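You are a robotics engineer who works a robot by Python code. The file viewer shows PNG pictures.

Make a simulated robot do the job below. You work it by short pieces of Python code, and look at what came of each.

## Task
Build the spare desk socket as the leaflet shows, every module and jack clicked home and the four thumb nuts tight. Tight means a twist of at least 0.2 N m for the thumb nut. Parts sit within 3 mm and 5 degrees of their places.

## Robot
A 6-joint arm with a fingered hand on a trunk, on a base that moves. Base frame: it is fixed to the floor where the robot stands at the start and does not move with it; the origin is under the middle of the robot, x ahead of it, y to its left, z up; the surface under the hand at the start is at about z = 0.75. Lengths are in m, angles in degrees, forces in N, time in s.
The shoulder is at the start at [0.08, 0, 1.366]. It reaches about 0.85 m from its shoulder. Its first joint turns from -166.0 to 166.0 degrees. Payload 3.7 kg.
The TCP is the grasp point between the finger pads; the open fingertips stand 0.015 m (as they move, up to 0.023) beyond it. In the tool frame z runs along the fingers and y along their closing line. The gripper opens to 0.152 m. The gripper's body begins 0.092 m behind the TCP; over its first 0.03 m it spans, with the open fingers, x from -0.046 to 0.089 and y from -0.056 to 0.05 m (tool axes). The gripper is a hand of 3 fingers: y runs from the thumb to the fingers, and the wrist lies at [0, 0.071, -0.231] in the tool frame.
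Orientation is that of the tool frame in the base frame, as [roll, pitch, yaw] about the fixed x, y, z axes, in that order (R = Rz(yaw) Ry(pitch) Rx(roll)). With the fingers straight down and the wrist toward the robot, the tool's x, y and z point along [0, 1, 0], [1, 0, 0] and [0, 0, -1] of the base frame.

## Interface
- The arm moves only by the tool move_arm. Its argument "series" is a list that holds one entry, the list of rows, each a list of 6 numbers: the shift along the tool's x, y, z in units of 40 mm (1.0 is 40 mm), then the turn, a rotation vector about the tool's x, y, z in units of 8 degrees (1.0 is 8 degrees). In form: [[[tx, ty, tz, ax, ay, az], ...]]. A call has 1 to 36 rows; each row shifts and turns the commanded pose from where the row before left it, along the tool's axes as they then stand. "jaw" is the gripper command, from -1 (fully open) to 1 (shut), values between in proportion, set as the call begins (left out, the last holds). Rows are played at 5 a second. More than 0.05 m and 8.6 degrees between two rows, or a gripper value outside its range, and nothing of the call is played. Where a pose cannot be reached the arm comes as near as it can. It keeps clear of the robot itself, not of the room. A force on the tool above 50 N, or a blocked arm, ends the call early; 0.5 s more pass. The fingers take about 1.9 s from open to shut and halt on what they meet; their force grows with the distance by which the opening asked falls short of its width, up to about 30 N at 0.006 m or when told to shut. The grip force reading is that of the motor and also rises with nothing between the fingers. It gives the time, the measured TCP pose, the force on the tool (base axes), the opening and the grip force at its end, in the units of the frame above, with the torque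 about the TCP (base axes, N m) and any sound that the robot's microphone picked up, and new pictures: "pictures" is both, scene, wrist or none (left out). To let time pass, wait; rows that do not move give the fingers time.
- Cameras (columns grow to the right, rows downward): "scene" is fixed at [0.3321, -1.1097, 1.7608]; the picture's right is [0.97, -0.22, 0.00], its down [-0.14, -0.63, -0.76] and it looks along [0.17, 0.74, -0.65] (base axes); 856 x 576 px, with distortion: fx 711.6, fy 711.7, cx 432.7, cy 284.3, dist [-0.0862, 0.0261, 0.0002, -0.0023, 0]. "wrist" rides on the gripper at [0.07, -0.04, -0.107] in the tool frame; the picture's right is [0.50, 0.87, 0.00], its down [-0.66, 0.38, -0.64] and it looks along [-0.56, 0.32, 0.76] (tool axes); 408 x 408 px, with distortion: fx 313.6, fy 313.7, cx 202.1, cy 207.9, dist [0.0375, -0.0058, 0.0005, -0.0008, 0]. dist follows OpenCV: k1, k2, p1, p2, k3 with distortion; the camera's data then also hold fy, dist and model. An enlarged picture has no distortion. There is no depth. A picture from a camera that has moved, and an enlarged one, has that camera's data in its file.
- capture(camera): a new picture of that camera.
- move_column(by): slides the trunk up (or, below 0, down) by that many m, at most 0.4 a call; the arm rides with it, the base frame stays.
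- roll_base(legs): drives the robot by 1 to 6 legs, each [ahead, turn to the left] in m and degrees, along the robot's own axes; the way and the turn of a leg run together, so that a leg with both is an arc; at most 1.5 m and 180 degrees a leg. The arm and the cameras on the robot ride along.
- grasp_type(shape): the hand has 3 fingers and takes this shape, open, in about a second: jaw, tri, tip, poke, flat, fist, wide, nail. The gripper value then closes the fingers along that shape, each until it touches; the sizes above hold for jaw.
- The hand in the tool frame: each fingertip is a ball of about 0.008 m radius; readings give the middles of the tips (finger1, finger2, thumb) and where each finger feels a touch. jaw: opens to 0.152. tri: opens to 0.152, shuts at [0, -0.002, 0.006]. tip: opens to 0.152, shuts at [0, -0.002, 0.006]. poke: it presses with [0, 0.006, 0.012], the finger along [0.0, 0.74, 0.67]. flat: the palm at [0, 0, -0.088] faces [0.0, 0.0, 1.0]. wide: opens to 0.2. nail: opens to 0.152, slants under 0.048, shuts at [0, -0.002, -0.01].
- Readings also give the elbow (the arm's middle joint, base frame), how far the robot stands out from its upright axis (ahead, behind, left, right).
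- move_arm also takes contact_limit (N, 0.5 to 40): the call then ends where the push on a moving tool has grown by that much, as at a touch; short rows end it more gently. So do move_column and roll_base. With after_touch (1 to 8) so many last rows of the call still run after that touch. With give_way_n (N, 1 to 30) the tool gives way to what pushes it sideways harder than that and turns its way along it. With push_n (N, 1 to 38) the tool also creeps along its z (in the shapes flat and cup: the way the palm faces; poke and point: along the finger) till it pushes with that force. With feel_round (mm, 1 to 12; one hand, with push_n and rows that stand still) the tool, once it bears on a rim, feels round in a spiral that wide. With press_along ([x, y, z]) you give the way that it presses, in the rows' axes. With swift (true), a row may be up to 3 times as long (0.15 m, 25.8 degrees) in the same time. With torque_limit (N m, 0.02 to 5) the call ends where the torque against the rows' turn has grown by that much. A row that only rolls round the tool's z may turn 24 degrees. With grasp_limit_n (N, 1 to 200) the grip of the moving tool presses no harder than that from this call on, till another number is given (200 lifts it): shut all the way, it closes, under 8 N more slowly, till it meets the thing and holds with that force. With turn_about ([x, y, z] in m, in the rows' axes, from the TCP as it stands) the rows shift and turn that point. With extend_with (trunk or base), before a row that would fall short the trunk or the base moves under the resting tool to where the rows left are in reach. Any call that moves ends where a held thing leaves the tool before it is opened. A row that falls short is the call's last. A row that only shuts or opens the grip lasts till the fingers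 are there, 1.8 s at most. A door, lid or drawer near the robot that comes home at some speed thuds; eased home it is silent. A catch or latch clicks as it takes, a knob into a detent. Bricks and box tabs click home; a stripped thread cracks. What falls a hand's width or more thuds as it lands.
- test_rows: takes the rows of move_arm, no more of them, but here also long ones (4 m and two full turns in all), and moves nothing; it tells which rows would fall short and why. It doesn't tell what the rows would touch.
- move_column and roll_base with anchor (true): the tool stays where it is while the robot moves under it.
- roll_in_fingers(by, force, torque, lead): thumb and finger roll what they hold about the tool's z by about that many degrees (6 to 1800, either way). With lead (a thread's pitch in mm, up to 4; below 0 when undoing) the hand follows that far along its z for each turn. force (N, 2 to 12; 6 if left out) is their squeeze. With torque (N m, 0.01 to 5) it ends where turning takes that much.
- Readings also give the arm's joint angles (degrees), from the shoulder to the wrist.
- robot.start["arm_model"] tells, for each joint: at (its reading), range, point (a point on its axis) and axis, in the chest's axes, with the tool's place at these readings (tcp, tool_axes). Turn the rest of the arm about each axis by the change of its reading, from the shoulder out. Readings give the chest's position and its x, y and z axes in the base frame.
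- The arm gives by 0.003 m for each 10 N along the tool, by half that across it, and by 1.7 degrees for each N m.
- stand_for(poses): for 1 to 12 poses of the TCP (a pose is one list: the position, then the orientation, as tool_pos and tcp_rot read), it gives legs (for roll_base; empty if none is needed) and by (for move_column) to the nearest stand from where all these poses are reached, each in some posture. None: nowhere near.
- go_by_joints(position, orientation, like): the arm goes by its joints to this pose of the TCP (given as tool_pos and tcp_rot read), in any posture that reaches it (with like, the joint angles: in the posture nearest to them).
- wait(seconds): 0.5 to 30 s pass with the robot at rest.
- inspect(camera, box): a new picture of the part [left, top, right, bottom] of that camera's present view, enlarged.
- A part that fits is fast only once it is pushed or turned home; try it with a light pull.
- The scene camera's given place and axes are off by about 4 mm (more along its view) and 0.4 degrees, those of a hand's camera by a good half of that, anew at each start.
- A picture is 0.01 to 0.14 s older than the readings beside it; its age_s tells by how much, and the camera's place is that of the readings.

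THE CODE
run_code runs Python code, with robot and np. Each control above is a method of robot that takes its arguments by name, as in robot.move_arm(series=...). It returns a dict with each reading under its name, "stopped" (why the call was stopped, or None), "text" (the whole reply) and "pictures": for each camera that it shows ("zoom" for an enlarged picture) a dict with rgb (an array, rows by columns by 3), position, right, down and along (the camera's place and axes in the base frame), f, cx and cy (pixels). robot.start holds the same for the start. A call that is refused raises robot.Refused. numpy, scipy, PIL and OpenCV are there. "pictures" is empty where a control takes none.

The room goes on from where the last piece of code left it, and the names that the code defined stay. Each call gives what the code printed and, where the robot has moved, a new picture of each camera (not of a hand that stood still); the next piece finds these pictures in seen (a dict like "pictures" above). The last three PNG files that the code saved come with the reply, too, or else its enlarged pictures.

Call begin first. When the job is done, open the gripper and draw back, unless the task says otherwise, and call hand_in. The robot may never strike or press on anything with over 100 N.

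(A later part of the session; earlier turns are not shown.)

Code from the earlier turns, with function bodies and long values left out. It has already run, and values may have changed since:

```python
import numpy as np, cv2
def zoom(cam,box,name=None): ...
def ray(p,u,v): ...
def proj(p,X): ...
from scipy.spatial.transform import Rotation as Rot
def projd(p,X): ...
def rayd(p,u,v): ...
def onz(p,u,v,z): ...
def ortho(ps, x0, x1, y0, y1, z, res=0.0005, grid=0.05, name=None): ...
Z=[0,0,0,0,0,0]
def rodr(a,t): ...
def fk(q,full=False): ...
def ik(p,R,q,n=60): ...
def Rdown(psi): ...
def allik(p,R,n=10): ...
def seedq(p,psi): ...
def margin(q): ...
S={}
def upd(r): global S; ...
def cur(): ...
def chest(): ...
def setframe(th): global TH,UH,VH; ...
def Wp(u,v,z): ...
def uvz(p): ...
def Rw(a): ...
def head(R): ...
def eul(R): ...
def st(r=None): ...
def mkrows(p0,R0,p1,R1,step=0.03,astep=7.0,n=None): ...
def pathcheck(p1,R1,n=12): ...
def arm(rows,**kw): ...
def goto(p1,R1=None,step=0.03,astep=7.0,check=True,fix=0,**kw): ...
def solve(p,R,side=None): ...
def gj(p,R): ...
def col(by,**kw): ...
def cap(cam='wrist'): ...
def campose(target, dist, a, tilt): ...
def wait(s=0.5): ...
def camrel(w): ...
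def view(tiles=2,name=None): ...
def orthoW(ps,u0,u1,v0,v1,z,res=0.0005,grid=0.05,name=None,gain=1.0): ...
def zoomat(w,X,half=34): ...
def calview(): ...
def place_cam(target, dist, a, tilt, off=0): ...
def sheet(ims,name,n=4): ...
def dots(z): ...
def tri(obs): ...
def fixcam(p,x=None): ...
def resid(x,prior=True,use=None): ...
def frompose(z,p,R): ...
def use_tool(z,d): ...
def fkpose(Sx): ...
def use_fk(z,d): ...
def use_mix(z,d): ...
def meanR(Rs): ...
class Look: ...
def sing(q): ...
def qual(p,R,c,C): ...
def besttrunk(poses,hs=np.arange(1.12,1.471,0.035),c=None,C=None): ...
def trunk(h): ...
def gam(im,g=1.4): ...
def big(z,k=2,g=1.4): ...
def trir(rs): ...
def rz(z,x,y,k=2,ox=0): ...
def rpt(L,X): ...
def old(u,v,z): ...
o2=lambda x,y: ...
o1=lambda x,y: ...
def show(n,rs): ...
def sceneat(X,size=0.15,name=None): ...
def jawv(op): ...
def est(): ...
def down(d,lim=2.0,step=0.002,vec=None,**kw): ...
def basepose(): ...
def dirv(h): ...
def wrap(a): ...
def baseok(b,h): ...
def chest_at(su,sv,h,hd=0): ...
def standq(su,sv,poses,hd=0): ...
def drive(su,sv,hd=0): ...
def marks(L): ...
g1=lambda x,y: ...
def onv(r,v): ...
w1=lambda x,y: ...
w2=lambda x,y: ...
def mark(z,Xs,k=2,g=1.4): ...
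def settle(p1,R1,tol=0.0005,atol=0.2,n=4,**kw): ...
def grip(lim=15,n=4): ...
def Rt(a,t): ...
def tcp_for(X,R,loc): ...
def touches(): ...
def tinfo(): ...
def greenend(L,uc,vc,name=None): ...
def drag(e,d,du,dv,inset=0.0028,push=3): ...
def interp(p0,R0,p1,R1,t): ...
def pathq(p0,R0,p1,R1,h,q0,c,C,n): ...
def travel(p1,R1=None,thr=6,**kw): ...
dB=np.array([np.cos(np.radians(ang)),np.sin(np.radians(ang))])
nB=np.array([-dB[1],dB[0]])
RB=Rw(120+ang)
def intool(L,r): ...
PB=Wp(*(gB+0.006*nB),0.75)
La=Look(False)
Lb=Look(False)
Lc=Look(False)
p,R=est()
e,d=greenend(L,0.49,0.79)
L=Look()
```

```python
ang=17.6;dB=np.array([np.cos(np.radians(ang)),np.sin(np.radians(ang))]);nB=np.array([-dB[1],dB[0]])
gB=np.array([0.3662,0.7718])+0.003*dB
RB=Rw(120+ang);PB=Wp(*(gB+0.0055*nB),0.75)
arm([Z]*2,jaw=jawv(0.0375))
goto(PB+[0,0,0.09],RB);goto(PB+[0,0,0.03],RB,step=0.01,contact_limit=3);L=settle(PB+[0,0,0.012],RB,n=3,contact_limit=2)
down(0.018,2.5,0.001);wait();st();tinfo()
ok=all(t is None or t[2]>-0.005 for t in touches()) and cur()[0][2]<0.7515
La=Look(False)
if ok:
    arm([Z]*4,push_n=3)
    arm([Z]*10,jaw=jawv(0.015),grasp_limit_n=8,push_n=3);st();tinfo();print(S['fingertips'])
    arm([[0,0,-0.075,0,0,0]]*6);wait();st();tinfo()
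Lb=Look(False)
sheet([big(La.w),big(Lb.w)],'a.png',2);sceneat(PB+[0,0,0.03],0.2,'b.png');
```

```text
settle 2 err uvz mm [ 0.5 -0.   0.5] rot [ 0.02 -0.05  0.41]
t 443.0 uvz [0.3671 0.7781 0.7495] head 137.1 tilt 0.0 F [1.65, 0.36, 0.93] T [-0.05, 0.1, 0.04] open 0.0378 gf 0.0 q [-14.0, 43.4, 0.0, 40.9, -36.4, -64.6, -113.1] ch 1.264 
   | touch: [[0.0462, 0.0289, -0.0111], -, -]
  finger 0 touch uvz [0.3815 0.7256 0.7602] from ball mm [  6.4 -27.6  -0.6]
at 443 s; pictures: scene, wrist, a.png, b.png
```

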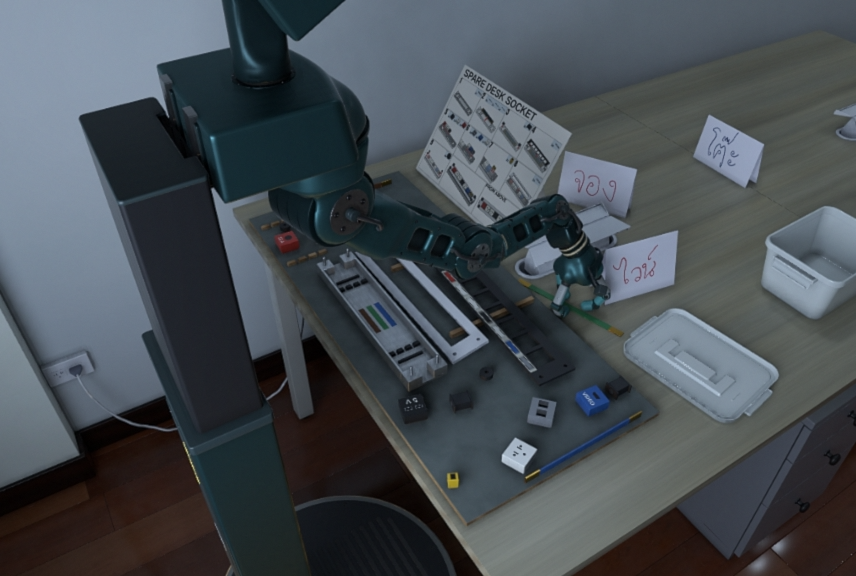

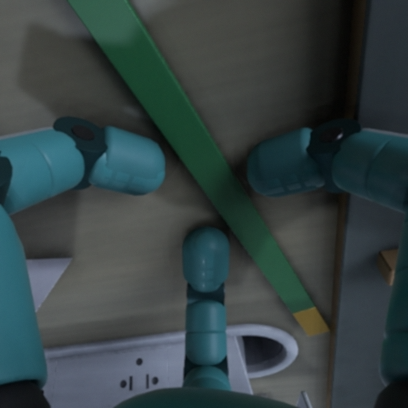

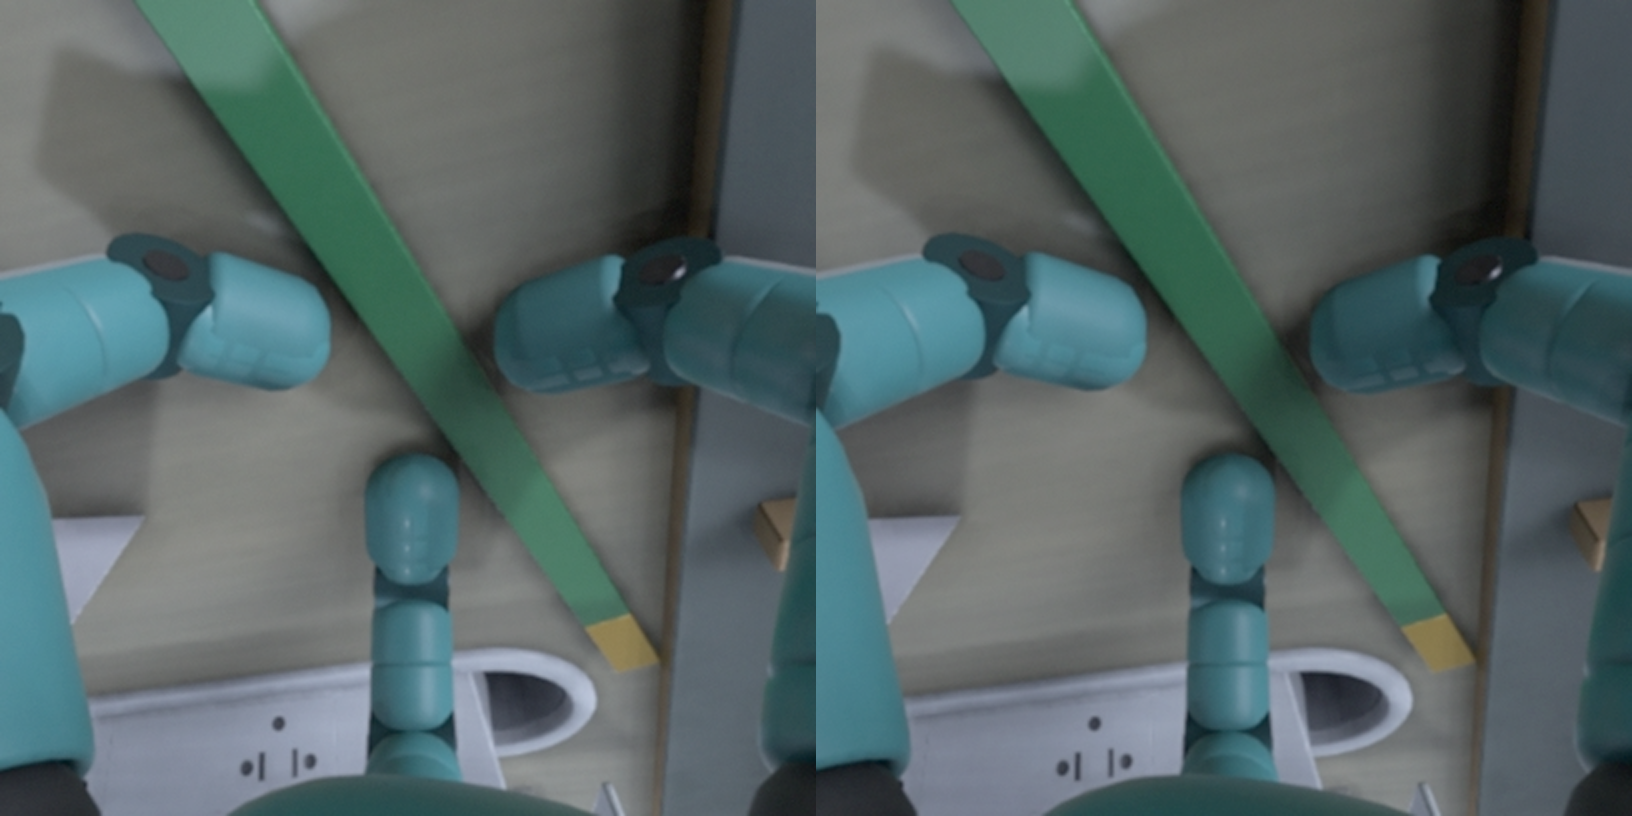

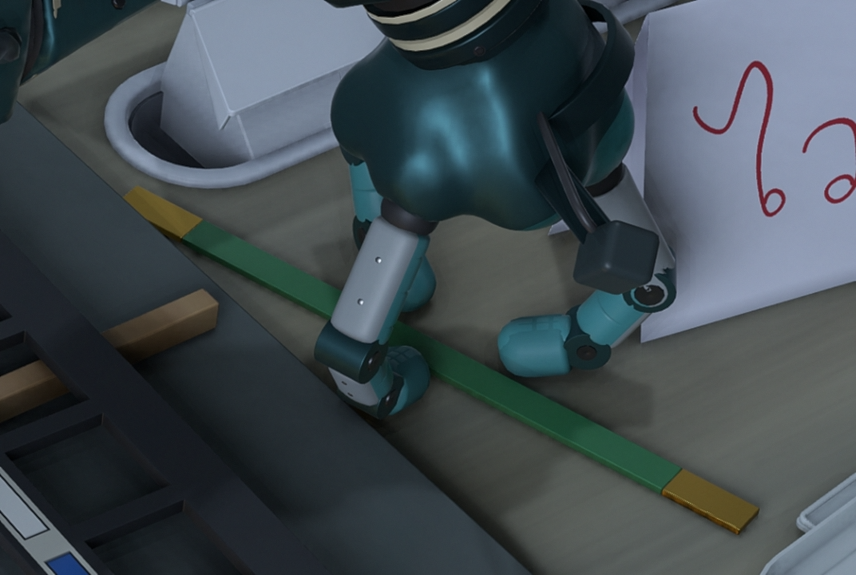

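```python
arm([Z]*3,push_n=3)
arm([Z]*10,jaw=jawv(0.015),grasp_limit_n=8,push_n=3);st();tinfo();print(S['fingertips'])
La=Look(False)
arm([[0,0,-0.075,0,0,0]]*6);wait();st();tinfo()
Lb=Look(False)
sheet([big(La.w),big(Lb.w)],'a.png',2);sceneat(PB+[0,0,0.03],0.2,'b.png');
```

```text
t 447.0 uvz [0.3681 0.7772 0.7474] head 137.2 tilt 0.0 F [-0.3, 0.15, 2.89] T [-0.03, 0.02, -0.03] open 0.0219 gf 8.2 q [-14.0, 43.6, 0.0, 39.9, -36.6, -64.1, -112.7] ch 1.264 
   | touch: [[0.0109, 0.0064, -0.004], [-0.0074, 0.0106, -0.0053], [0.0047, -0.0113, -0.0054]]
  finger 0 touch uvz [0.372  0.7648 0.751 ] from ball mm [-1.3  5.5 -6.9]
  finger 1 touch uvz [0.3557 0.7742 0.7523] from ball mm [ 3.3 -7.3 -6.6]
  finger 2 touch uvz [0.3795 0.782  0.7524] from ball mm [-0.9 -7.1 -7.1]
[[0.0156, 0.0095, -0.0109], [-0.0148, 0.0075, -0.0119], [0.0005, -0.0171, -0.0125]]
t 449.1 uvz [0.3687 0.778  0.7642] head 137.2 tilt 0.0 F [0.33, -0.07, -0.48] T [0.05, -0.02, -0.01] open 0.0183 gf 8.8 q [-14.0, 42.4, 0.0, 46.3, -35.3, -68.2, -116.0] ch 1.264 
   | touch: [[0.0122, 0.0068, -0.0019], [-0.005, 0.0066, -0.0032], [0.0051, -0.0087, -0.0038]]
  finger 0 touch uvz [0.373  0.7645 0.7662] from ball mm [-1.6  5.4 -7.9]
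  finger 1 touch uvz [0.3605 0.7763 0.7675] from ball mm [ 6.5 -5.5 -9.1]
  finger 2 touch uvz [0.3783 0.7807 0.7681] from ball mm [ 0.  -7.8 -8. ]
at 449 s; pictures: scene, wrist, a.png, b.png
```

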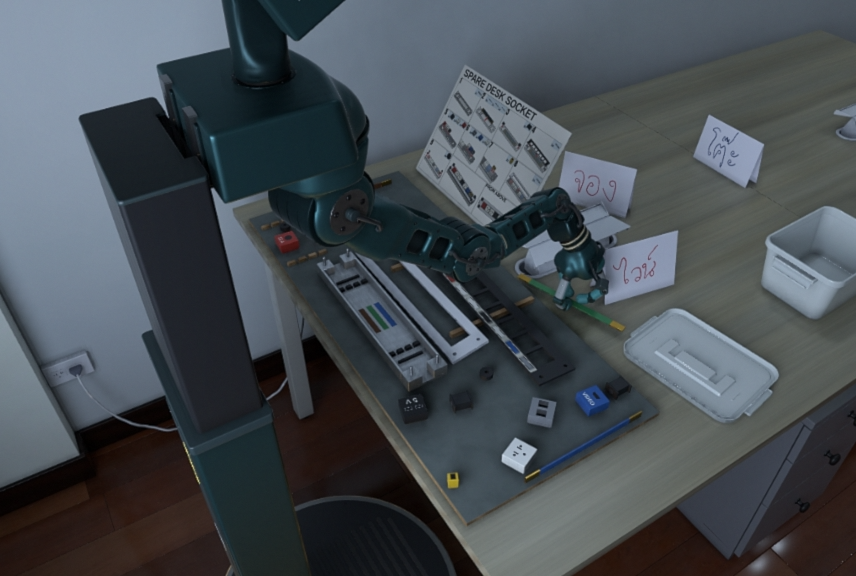

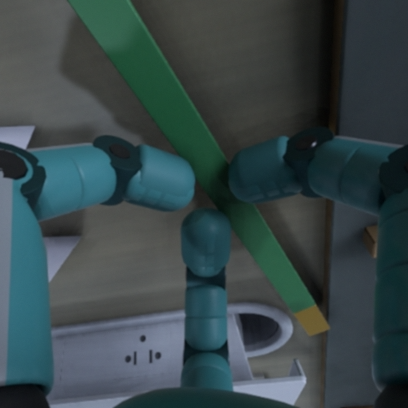

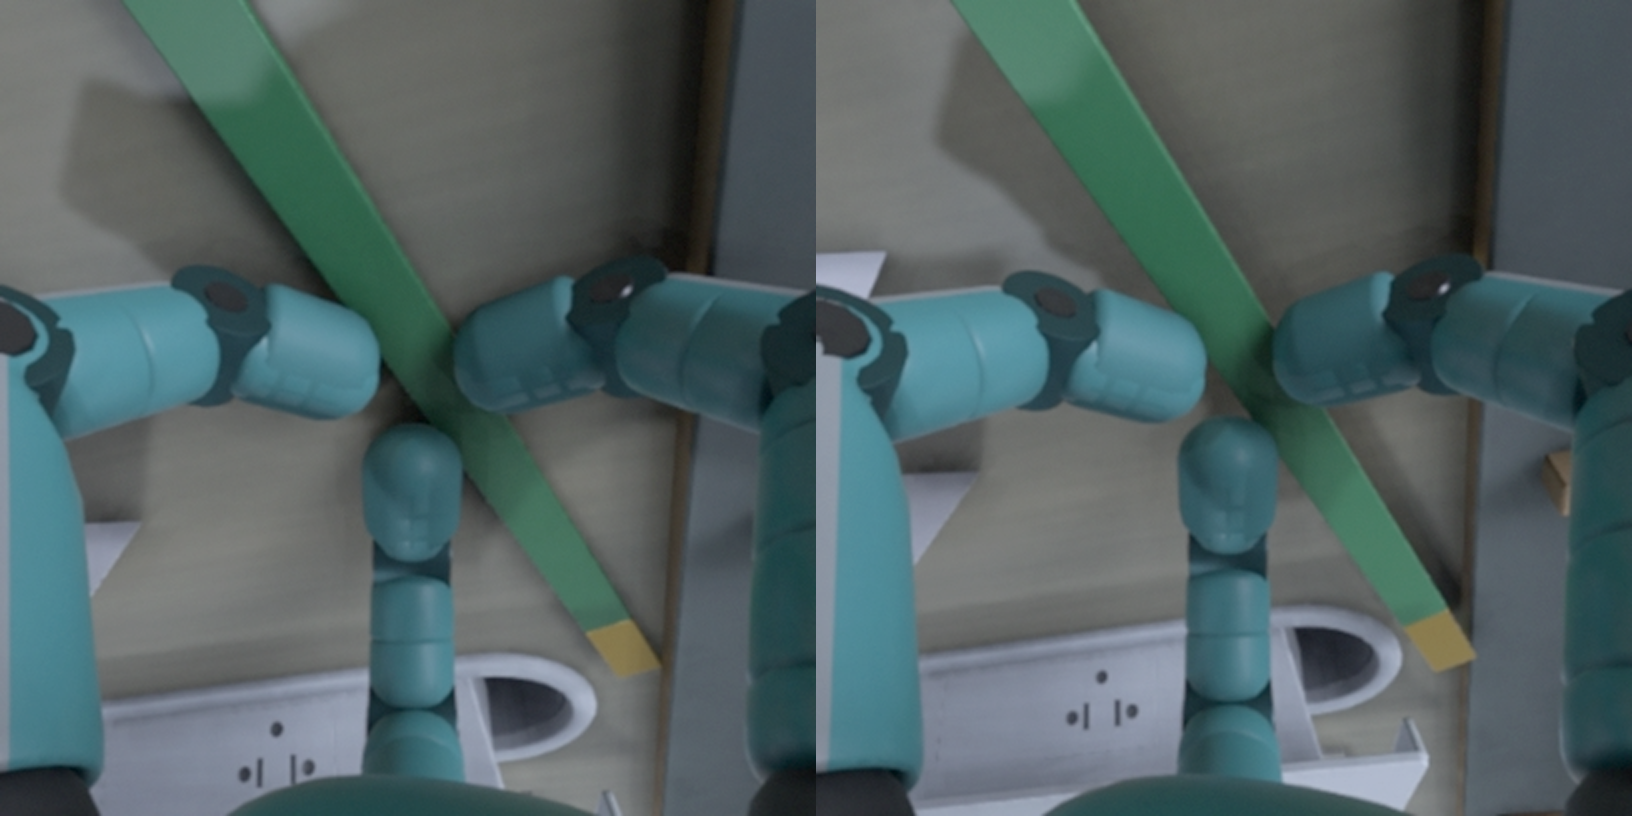

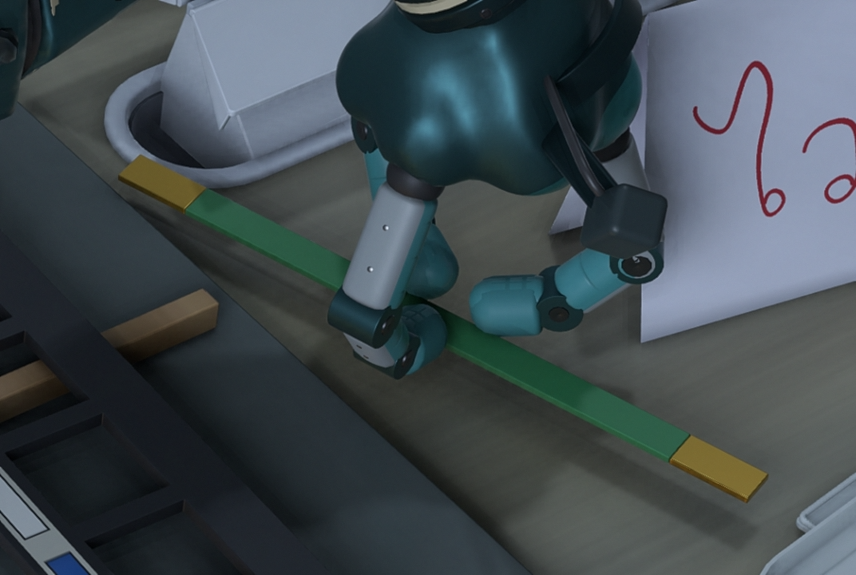

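```python
p,R=est();goto(p+[0,0,0.025],R,step=0.004)
goto(Wp(0.385,0.73,0.81),R,step=0.006);goto(Wp(0.42,0.66,0.835),R,step=0.008);st();tinfo()
aS=29.4;dS=np.array([np.cos(np.radians(aS)),np.sin(np.radians(aS))]);nS=np.array([-dS[1],dS[0]])
cS=np.array([0.4488,0.343])+0.100*dS
def Rpinch(T,var):
    ax=Wp(*dS,0)
    R0=Rw(aS+180) if var=='thumb' else Rw(aS-60)
    return Rot.from_rotvec(ax*np.radians(T)).as_matrix()@R0
print(uvz(Rpinch(55,'thumb')[:,2]))
for su,sv in [(0.56,0.05),(0.60,0.0),(0.66,0.0),(0.45,0.0),(0.56,-0.08)]:
    c,C=chest_at(su,sv,1.37,0)
    for var in ['thumb','f1']:
        sols=allik(C.T@(Wp(*cS,0.793)-c),C.T@Rpinch(55,var),10)
        print(su,sv,var,[(np.round(q).astype(int).tolist(),round(min(margin(q),sing(q)*500))) for q in sols])
```

```text
t 455.9 uvz [0.4204 0.662  0.8381] head 137.2 tilt 0.1 F [-0.4, -0.3, -0.9] T [-0.01, 0.01, -0.01] open 0.0178 gf 7.6 q [-10.8, 20.4, 0.0, 101.7, -31.2, -94.8, -137.0] ch 1.264 
   | touch: [[0.0115, 0.0081, -0.0018], [-0.0043, 0.0074, -0.0044], [0.0044, -0.0097, -0.0041]]
  finger 0 touch uvz [0.4232 0.6476 0.8386] from ball mm [-3.   4.9 -8. ]
  finger 1 touch uvz [0.412  0.6588 0.8412] from ball mm [ 6.5 -6.5 -7.9]
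  finger 2 touch uvz [0.43   0.6655 0.8409] from ball mm [ 0.2 -6.6 -7.7]
[-0.40212481  0.71365657 -0.57357644]
0.56 0.05 thumb [([32, -13, 0, 73, 110, -68, 55], 42)]
0.56 0.05 f1 [([26, -6, 0, 88, 43, -96, -14], 19)]
0.6 0.0 thumb [([14, -8, 0, 68, -58, 54, -132], 1), ([14, -8, 0, 68, 122, -54, 48], 36)]
0.6 0.0 f1 [([15, -1, 0, 82, 45, -88, -6], 27)]
0.66 0.0 thumb [([-3, -9, 0, 69, -40, 43, -146], 12), ([-3, -9, 0, 69, 140, -43, 34], 24)]
0.66 0.0 f1 [([2, -2, 0, 84, 46, -79, 3], 36)]
0.45 0.0 thumb []
0.45 0.0 f1 [([39, 12, 0, 66, 39, -101, -26], 14)]
0.56 -0.08 thumb [([18, 8, 0, 49, 121, -58, 47], 28)]
0.56 -0.08 f1 [([17, 16, 0, 60, 45, -86, -11], 29)]
at 456 s; pictures: scene, wrist
```

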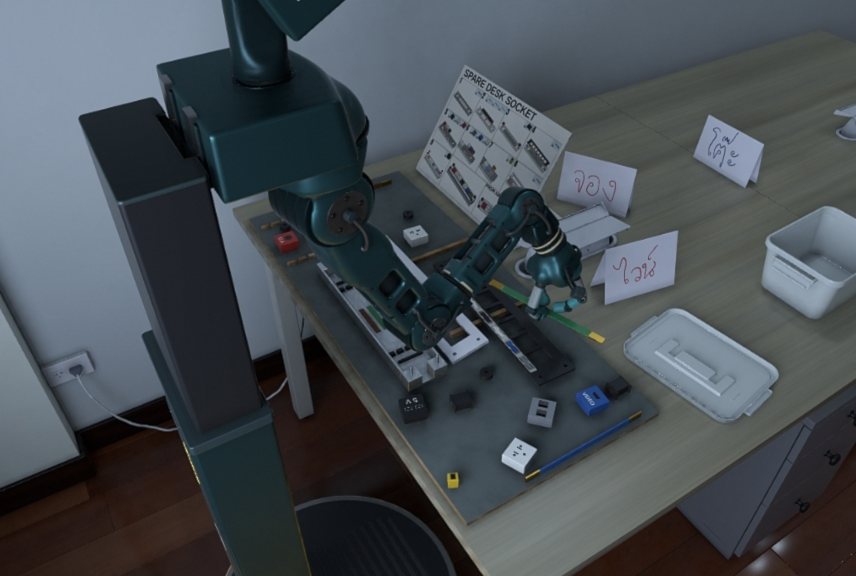

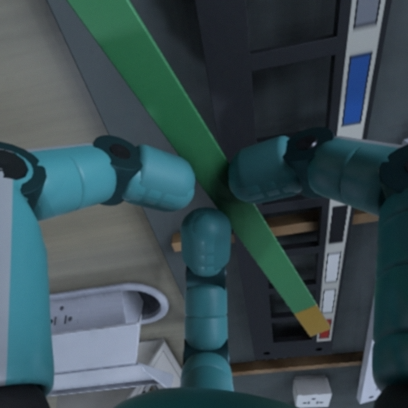

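```python
def drive(su,sv,hd=0,anchor=False,rev=None):
    b0,h0=basepose();b1=np.array([su,sv])-0.08*dirv(hd);d=b1-b0;L=np.linalg.norm(d)
    h=np.degrees(np.arctan2(-d[0],d[1]))
    if rev is None: rev=(h>45 or h<-135)
    if rev: h=wrap(h+180);L=-L
    for t in np.linspace(0,1,8):
        assert baseok(b0,h0+t*wrap(h-h0)) and baseok(b0+t*d,h) and baseok(b1,h+t*wrap(hd-h)),('base path',t)
    assert anchor or cur()[0][2]>0.86
    legs=[[0,float(wrap(h-h0))],[float(L),0],[0,float(wrap(hd-h))]]
    legs=[l for l in legs if abs(l[0])>0.002 or abs(l[1])>1]
    r=upd(robot.roll_base(legs=legs,anchor=True) if anchor else robot.roll_base(legs=legs));b,h=basepose()
    print('legs',np.round(legs,3).tolist(),'shoulder',np.round(b+0.08*dirv(h),3),'hd %.1f'%h,r['stopped']);return r
trunk(1.40);p,R=est()
goto(Wp(0.49,0.53,0.83),R,step=0.01);st()
drive(0.60,0.02,0,anchor=True);st();tinfo()
RS=Rw(aS+120);PS=Wp(*(cS+0.0045*nS),0.786)
travel(PS+[0,0,0.035],RS,step=0.01,astep=2);st();tinfo()
L=Look();L.ortho(0.40,0.68,0.30,0.48,0.786,0.0003,'a.png',grid=0.02);sceneat(PS,0.22,'b.png');
```

```text
t 461.8 uvz [0.4893 0.5277 0.8291] head 137.2 tilt 0.1 F [-0.1, 1.0, -0.6] T [0.04, 0.0, -0.03] open 0.0178 gf 8.2 q [-0.6, -7.9, 0.0, 106.4, -28.0, -69.5, -133.7] ch 1.398 
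   | touch: [[0.0115, 0.0099, -0.0016], [-0.0044, 0.008, -0.0054], [0.0053, -0.0097, -0.0036]]
legs [[0.0, 37.448], [-0.257, 0.0], [0.0, -37.298]] shoulder [0.563 0.005] hd 29.2 stopped in leg 3: the held thing left the tool; the commanded pose is now the measured one
t 476.0 uvz [0.5108 0.5316 0.8286] head 135.8 tilt 0.5 F [0.0, -0.6, 0.1] T [0.0, 0.0, -0.03] open 0.0156 gf 0.1 q [17.2, 39.4, 0.0, 36.0, -39.8, -57.6, -107.1] ch 1.401 STOP:stopped in leg 3: the held thing left the tool; the commanded pose is now the measured one
   | stopped in leg 3: the held thing left the tool; the commanded pose is now the measured one
t 479.1 uvz [0.5343 0.3946 0.819 ] head 149.1 tilt 0.1 F [1.2, -1.0, 0.4] T [-0.01, 0.0, 0.01] open 0.0156 gf 0.1 q [18.3, 6.4, 0.0, 88.3, -28.0, -65.7, -133.1] ch 1.400
at 480 s; pictures: scene, wrist, a.png, b.png
```

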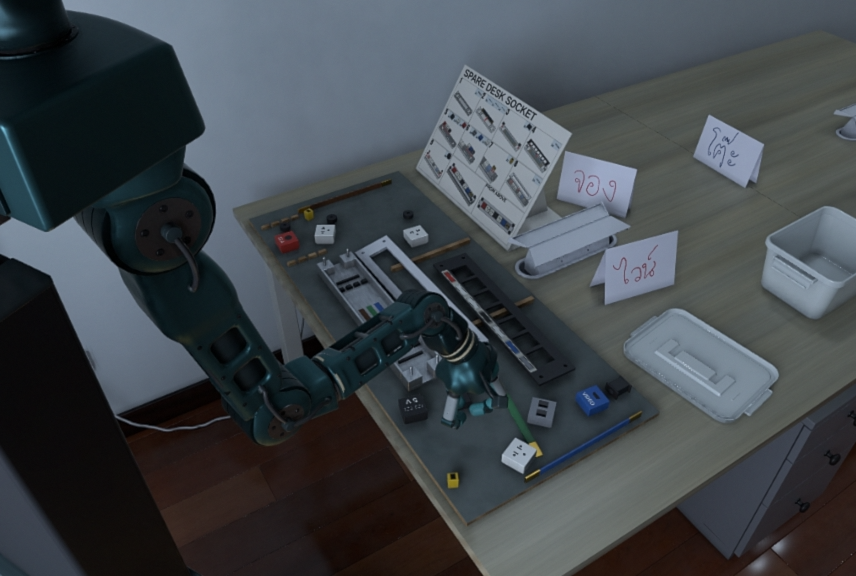

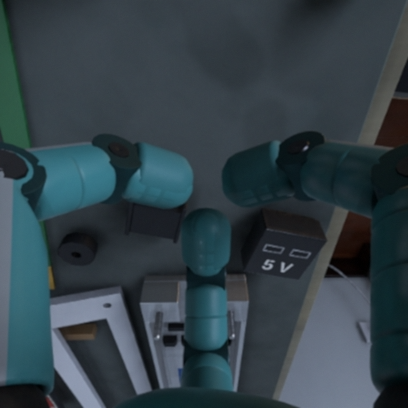

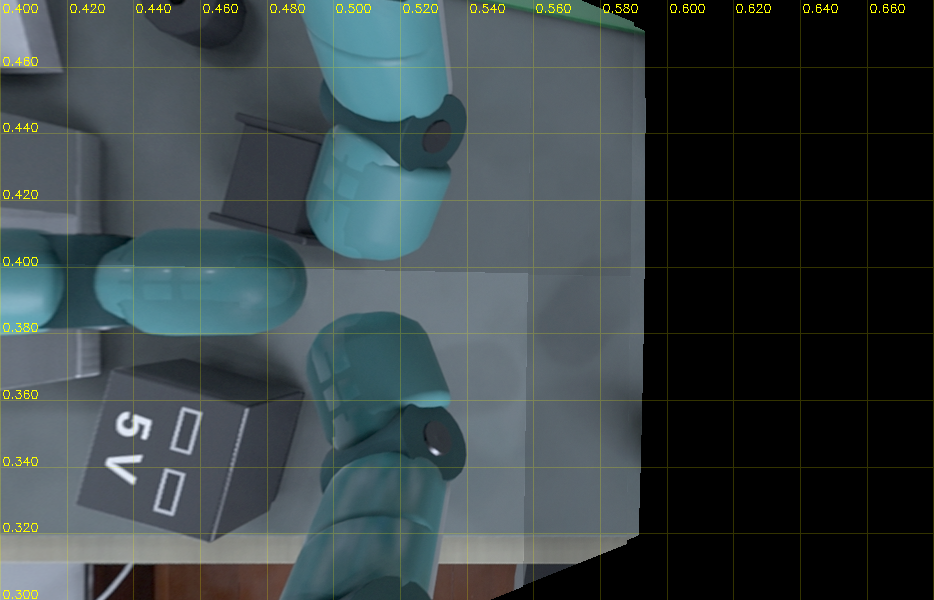

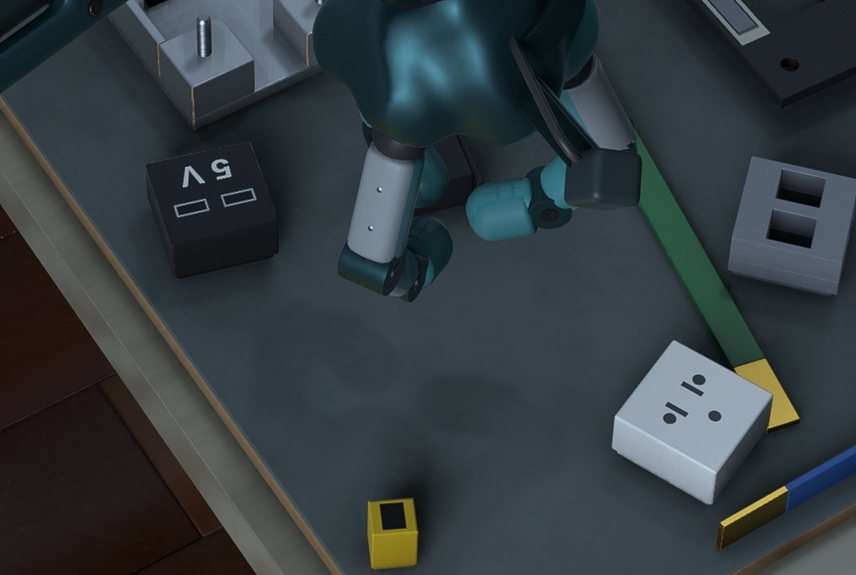

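```python
goto(Wp(0.53,0.42,0.90),RS);upd(robot.grasp_type(shape='jaw'));arm([Z],jaw=-1,grasp_limit_n=200)
p,R=place_cam(Wp(0.53,0.48,0.77),0.31,140,30,5);print(uvz(p),pathcheck(p,R));travel(p,R);st()
LR3=Look();LR3.ortho(0.36,0.70,0.31,0.62,0.764,0.0003,'a.png',grid=0.02);print(uvz(LR3.w['position']))
```

```text
[0.54035668 0.47921589 0.94590335] (np.float64(28.43235732033247), array([   7.56831836,   31.80777283,    0.        ,   65.56464528,
        -58.95031212,  -86.56764268, -130.66343386]), 1)
t 483.5 uvz [0.5423 0.48   0.9467] head 143.3 tilt 30.1 F [0.4, -0.7, 0.6] T [-0.03, 0.01, -0.02] open 0.1515 gf 0.1 q [7.8, 32.0, 0.0, 65.6, -58.8, -86.6, -130.9] ch 1.401 
[0.55500217 0.48127922 1.07745031]
at 484 s; pictures: scene, wrist, a.png
```

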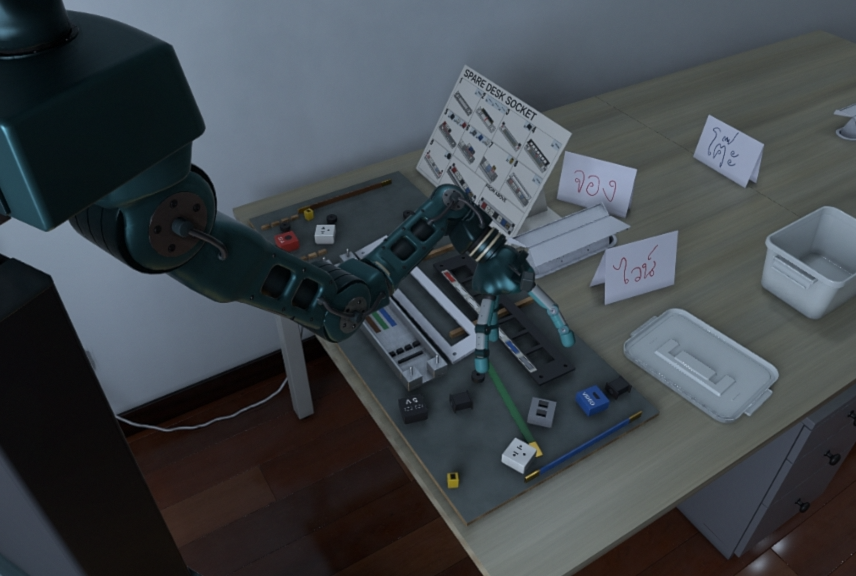

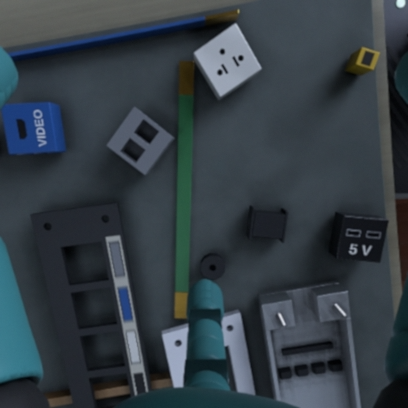

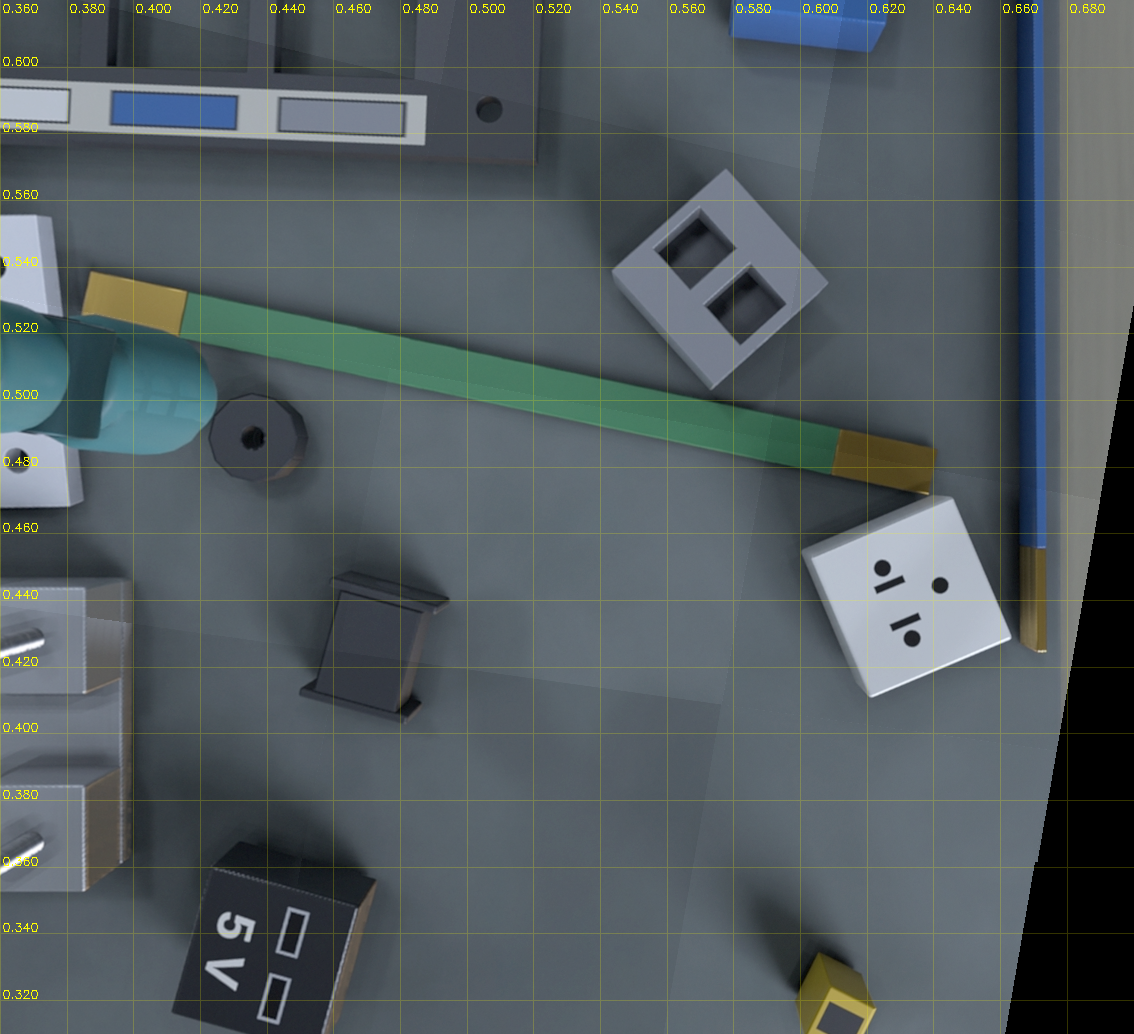

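```python
angB=-11.8;dB=np.array([np.cos(np.radians(angB)),np.sin(np.radians(angB))]);nB=np.array([-dB[1],dB[0]])
gB=np.array([0.5125,0.5053])+0.002*dB
RB=Rw(180+angB);PB=Wp(*(gB-0.0055*nB),0.761)
RS=Rw(aS+180);PS=Wp(*(cS-0.0045*nS),0.786)
for su,sv in [(0.22,0.12),(0.25,0.08),(0.3,0.05)]:
    print(standq(su,sv,[(PB,RB),(PB+[0,0,0.06],RB),(PS,RS),(PS+[0,0,0.03],RS)]))
travel(Wp(0.50,0.42,0.95),Rw(140));col(1.46-S['chest position'][2]);st()
p,R=cur();gj(p,Rw(-125));st()
drive(0.25,0.09,0,rev=False);st()
```

```text
(np.float64(1.3999999999999995), [-1.0, -1.0, -1.0, 0.0, 5.0, 10.0, 15.0, 21.0, 27.0, -1.0, -1.0])
(np.float64(1.3999999999999995), [-1.0, -1.0, -1.0, 4.0, 9.0, 14.0, 17.0, 20.0, 22.0, -1.0, -1.0])
(np.float64(1.3999999999999995), [-1.0, -1.0, 2.0, 5.0, 6.0, 8.0, 9.0, 11.0, 13.0, -1.0, -1.0])
t 486.8 uvz [0.4994 0.4209 1.008 ] head 140.3 tilt 0.5 F [-0.2, 1.0, 0.0] T [0.01, 0.0, 0.03] open 0.1515 gf 0.1 q [12.4, 16.7, 0.0, 102.5, -32.9, -93.6, -133.2] ch 1.459 
t 492.5 uvz [0.5006 0.4207 1.0071] head -124.7 tilt 0.1 F [-0.5, -0.3, -1.0] T [0.0, 0.01, -0.02] open 0.1515 gf 0.1 q [28.6, 16.6, 0.0, 102.6, 31.5, -92.8, 134.7] ch 1.459 
legs [[0.0, 48.481], [0.36, 0.0], [0.0, -77.731]] shoulder [0.253 0.084] hd 0.8 None
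t 500.3 uvz [0.3961 0.4804 1.0081] head -153.7 tilt 0.1 F [0.3, 0.0, 0.2] T [0.01, -0.02, 0.01] open 0.1515 gf 0.1 q [28.5, 16.5, 0.0, 102.8, 31.2, -92.5, 135.0] ch 1.460
at 500 s; pictures: scene, wrist
```

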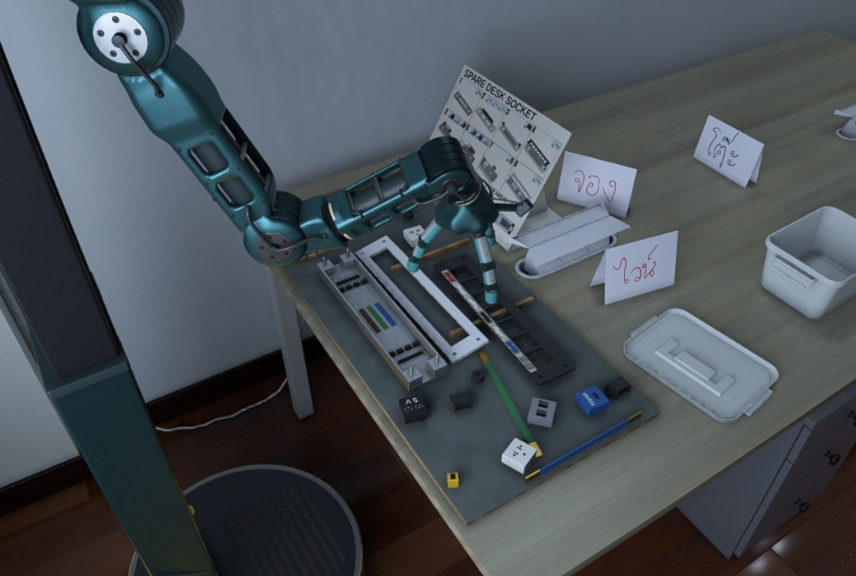

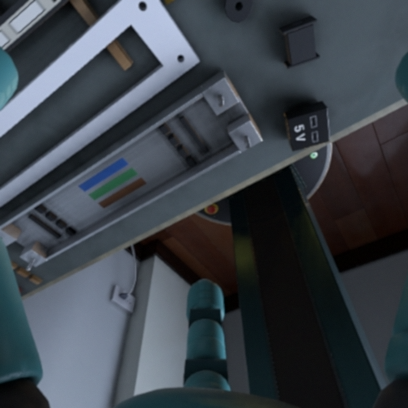

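```python
travel(PB+[0,0,0.14],RB);upd(robot.grasp_type(shape='nail'));arm([Z]*2,jaw=jawv(0.0375));trunk(1.38)
goto(PB+[0,0,0.06],RB);L=Look();L.ortho(0.40,0.58,0.45,0.57,0.764,0.00025,'c.png',grid=0.01)
goto(PB+[0,0,0.03],RB,step=0.01,contact_limit=3);L=settle(PB+[0,0,0.012],RB,n=3,contact_limit=2)
down(0.018,2.5,0.001);wait();st();tinfo()
La=Look(False)
sheet([mark(La.w,[Wp(*gB,0.764)]),cv2.resize(gam(sceneat(PB+[0,0,0.03],0.16)['rgb'])[:,140:716],(816,816))],'a.png',2)
```

```text
settle 2 err uvz mm [-0.3  0.8 -0.9] rot [-0.2   0.43  0.08]
t 519.2 uvz [0.5142 0.4999 0.7593] head 168.2 tilt 0.4 F [-0.02, 0.76, 1.74] T [0.02, 0.03, -0.01] open 0.0378 gf 0.0 q [36.4, 25.6, 0.0, 50.0, 23.3, -40.1, 143.1] ch 1.379 
   | touch: [-, [-0.0202, 0.0118, -0.0023], -]
  finger 1 touch uvz [0.4916 0.492  0.7605] from ball mm [ 2.7  0.7 -7.7]
at 519 s; pictures: scene, wrist, c.png, a.png
```

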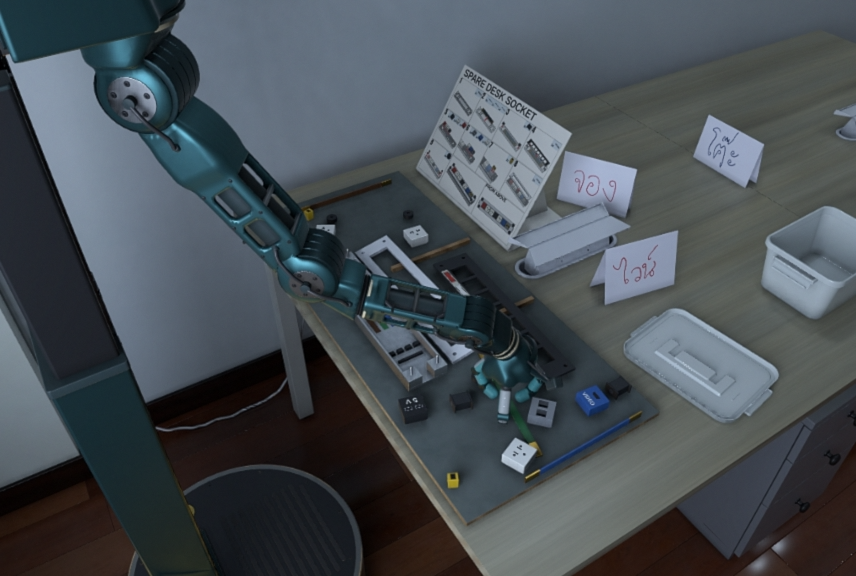

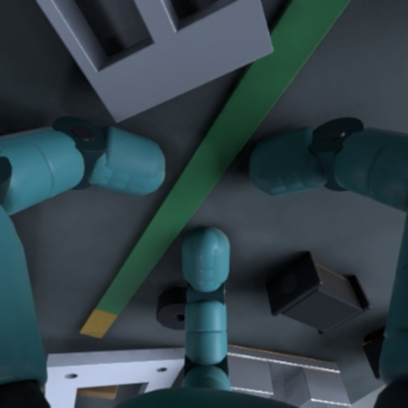

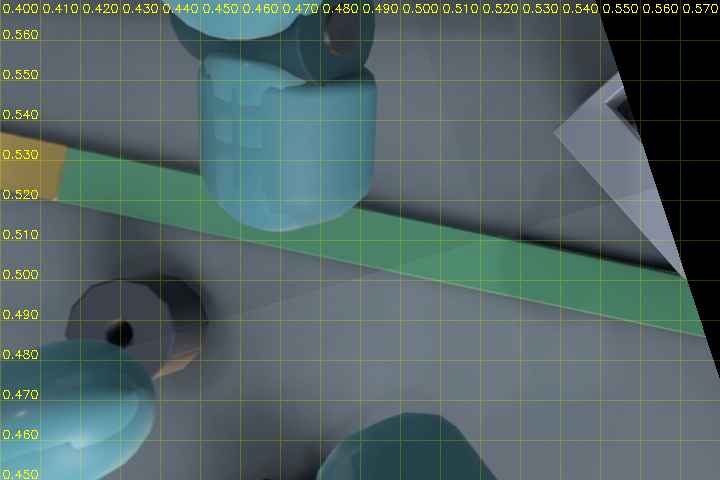

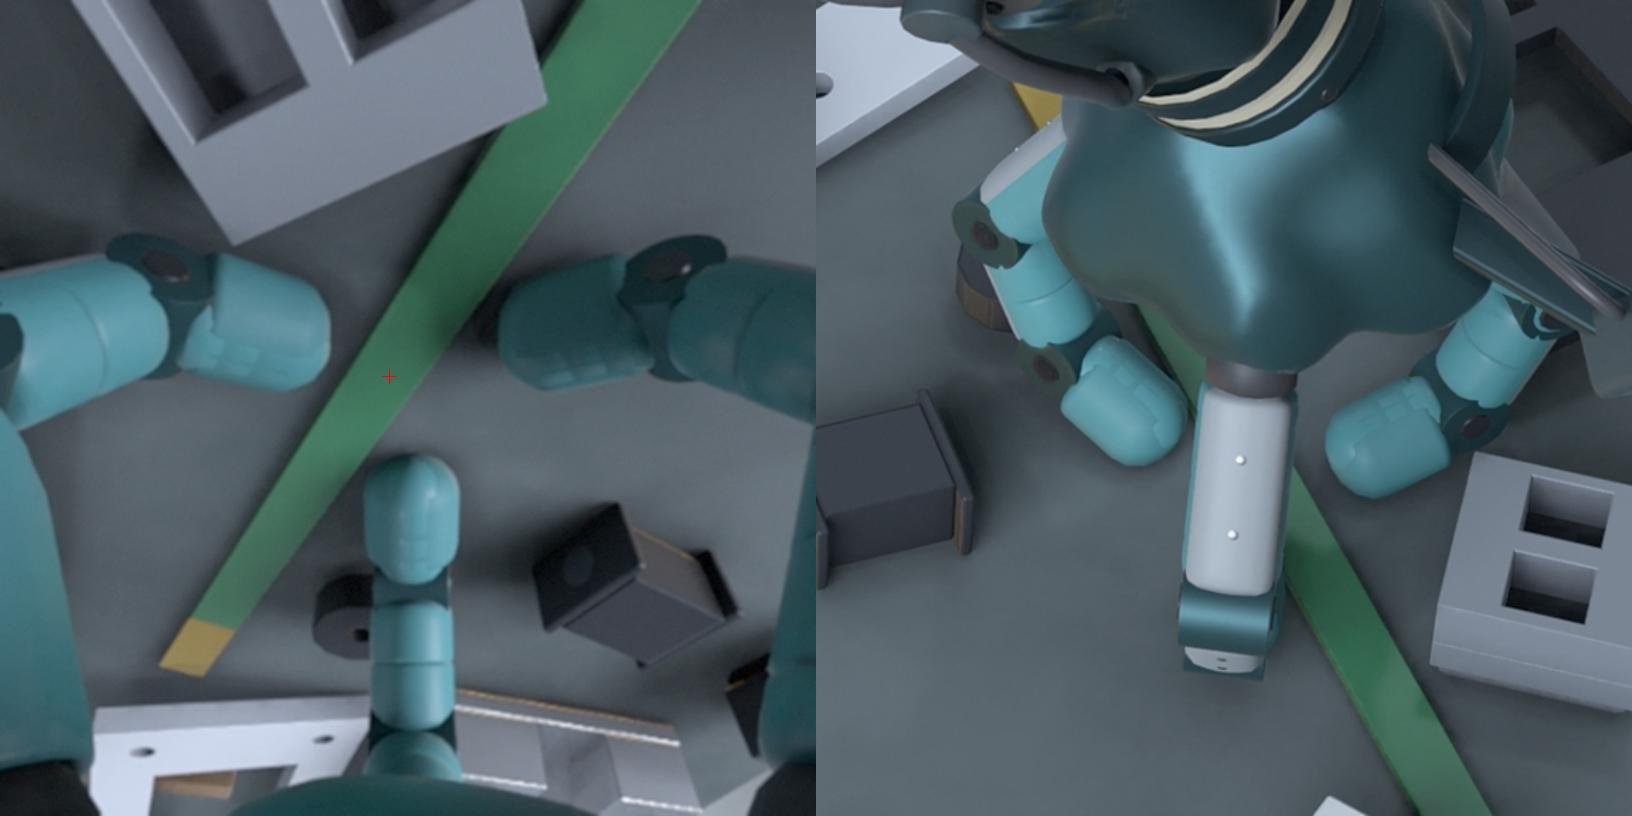

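```python
def chain(poses,steps):
    p,R=est();rows=[]
    for (p1,R1),n in zip(poses,steps):
        rows+=mkrows(p,R,np.asarray(p1),R1,n=n);p,R=np.asarray(p1),R1
    return rows
arm([Z]*3,push_n=3)
arm([Z]*9,jaw=jawv(0.015),grasp_limit_n=7,push_n=3);st();tinfo()
if all(t is not None for t in touches()):
    p,R=est();R1=Rw(180+angB+1);p1=p-Wp(*(0.004*dB),0)+[0,0,0.003]
    p2=p1.copy();p2[2]=0.798
    p3=Wp(0.535,0.46,0.80)
    rows=chain([(p1,R1),(p2,R1),(p3,Rw(181)),(PS+[0,0,0.013],RS),(PS+[0,0,0.004],RS)],[2,6,7,10,3])
    r=arm(rows);st();tinfo()
    if not r['stopped']:
        p,R=est();r=down(p[2]-0.7835,1.5,0.001);st();tinfo()
        arm([Z]*4,jaw=jawv(0.04));p,R=est();goto(p+[0,0,0.04],R,step=0.008);st()
L=Look();L.ortho(0.40,0.68,0.30,0.48,0.789,0.0003,'a.png',grid=0.02);sceneat(PS,0.22,'b.png');
```

```text
t 521.4 uvz [0.5154 0.4999 0.7564] head 168.2 tilt 0.6 F [-0.4, 0.27, 1.68] T [0.04, -0.03, 0.01] open 0.0223 gf 6.6 q [36.5, 25.7, 0.0, 49.7, 23.5, -39.8, 142.9] ch 1.379 STOP:stopped in row 4: the held thing left the tool; the commanded pose is now the measured one
   | touch: [[0.0103, 0.001, -0.0055], [-0.0099, 0.001, -0.0053], [-0.0007, -0.0116, -0.0039]]
   | stopped in row 4: the held thing left the tool; the commanded pose is now the measured one
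  finger 0 touch uvz [0.5247 0.4964 0.7623] from ball mm [-1.5  7.3 -7.9]
  finger 1 touch uvz [0.5049 0.5006 0.7619] from ball mm [ 5.5  5.9 -6. ]
  finger 2 touch uvz [0.5166 0.511  0.7607] from ball mm [-2.4 -7.  -6.8]
t 524.3 uvz [0.5172 0.486  0.8   ] head 173.8 tilt 0.1 F [-0.1, 0.0, 0.0] T [-0.03, 0.0, 0.0] open 0.0145 gf 0.1 q [38.9, 21.8, 0.0, 65.8, 24.4, -54.5, 140.1] ch 1.379 STOP:stopped in row 12: the held thing left the tool; the commanded pose is now the measured one
   | stopped in row 12: the held thing left the tool; the commanded pose is now the measured one
at 525 s; pictures: scene, wrist, a.png, b.png
```

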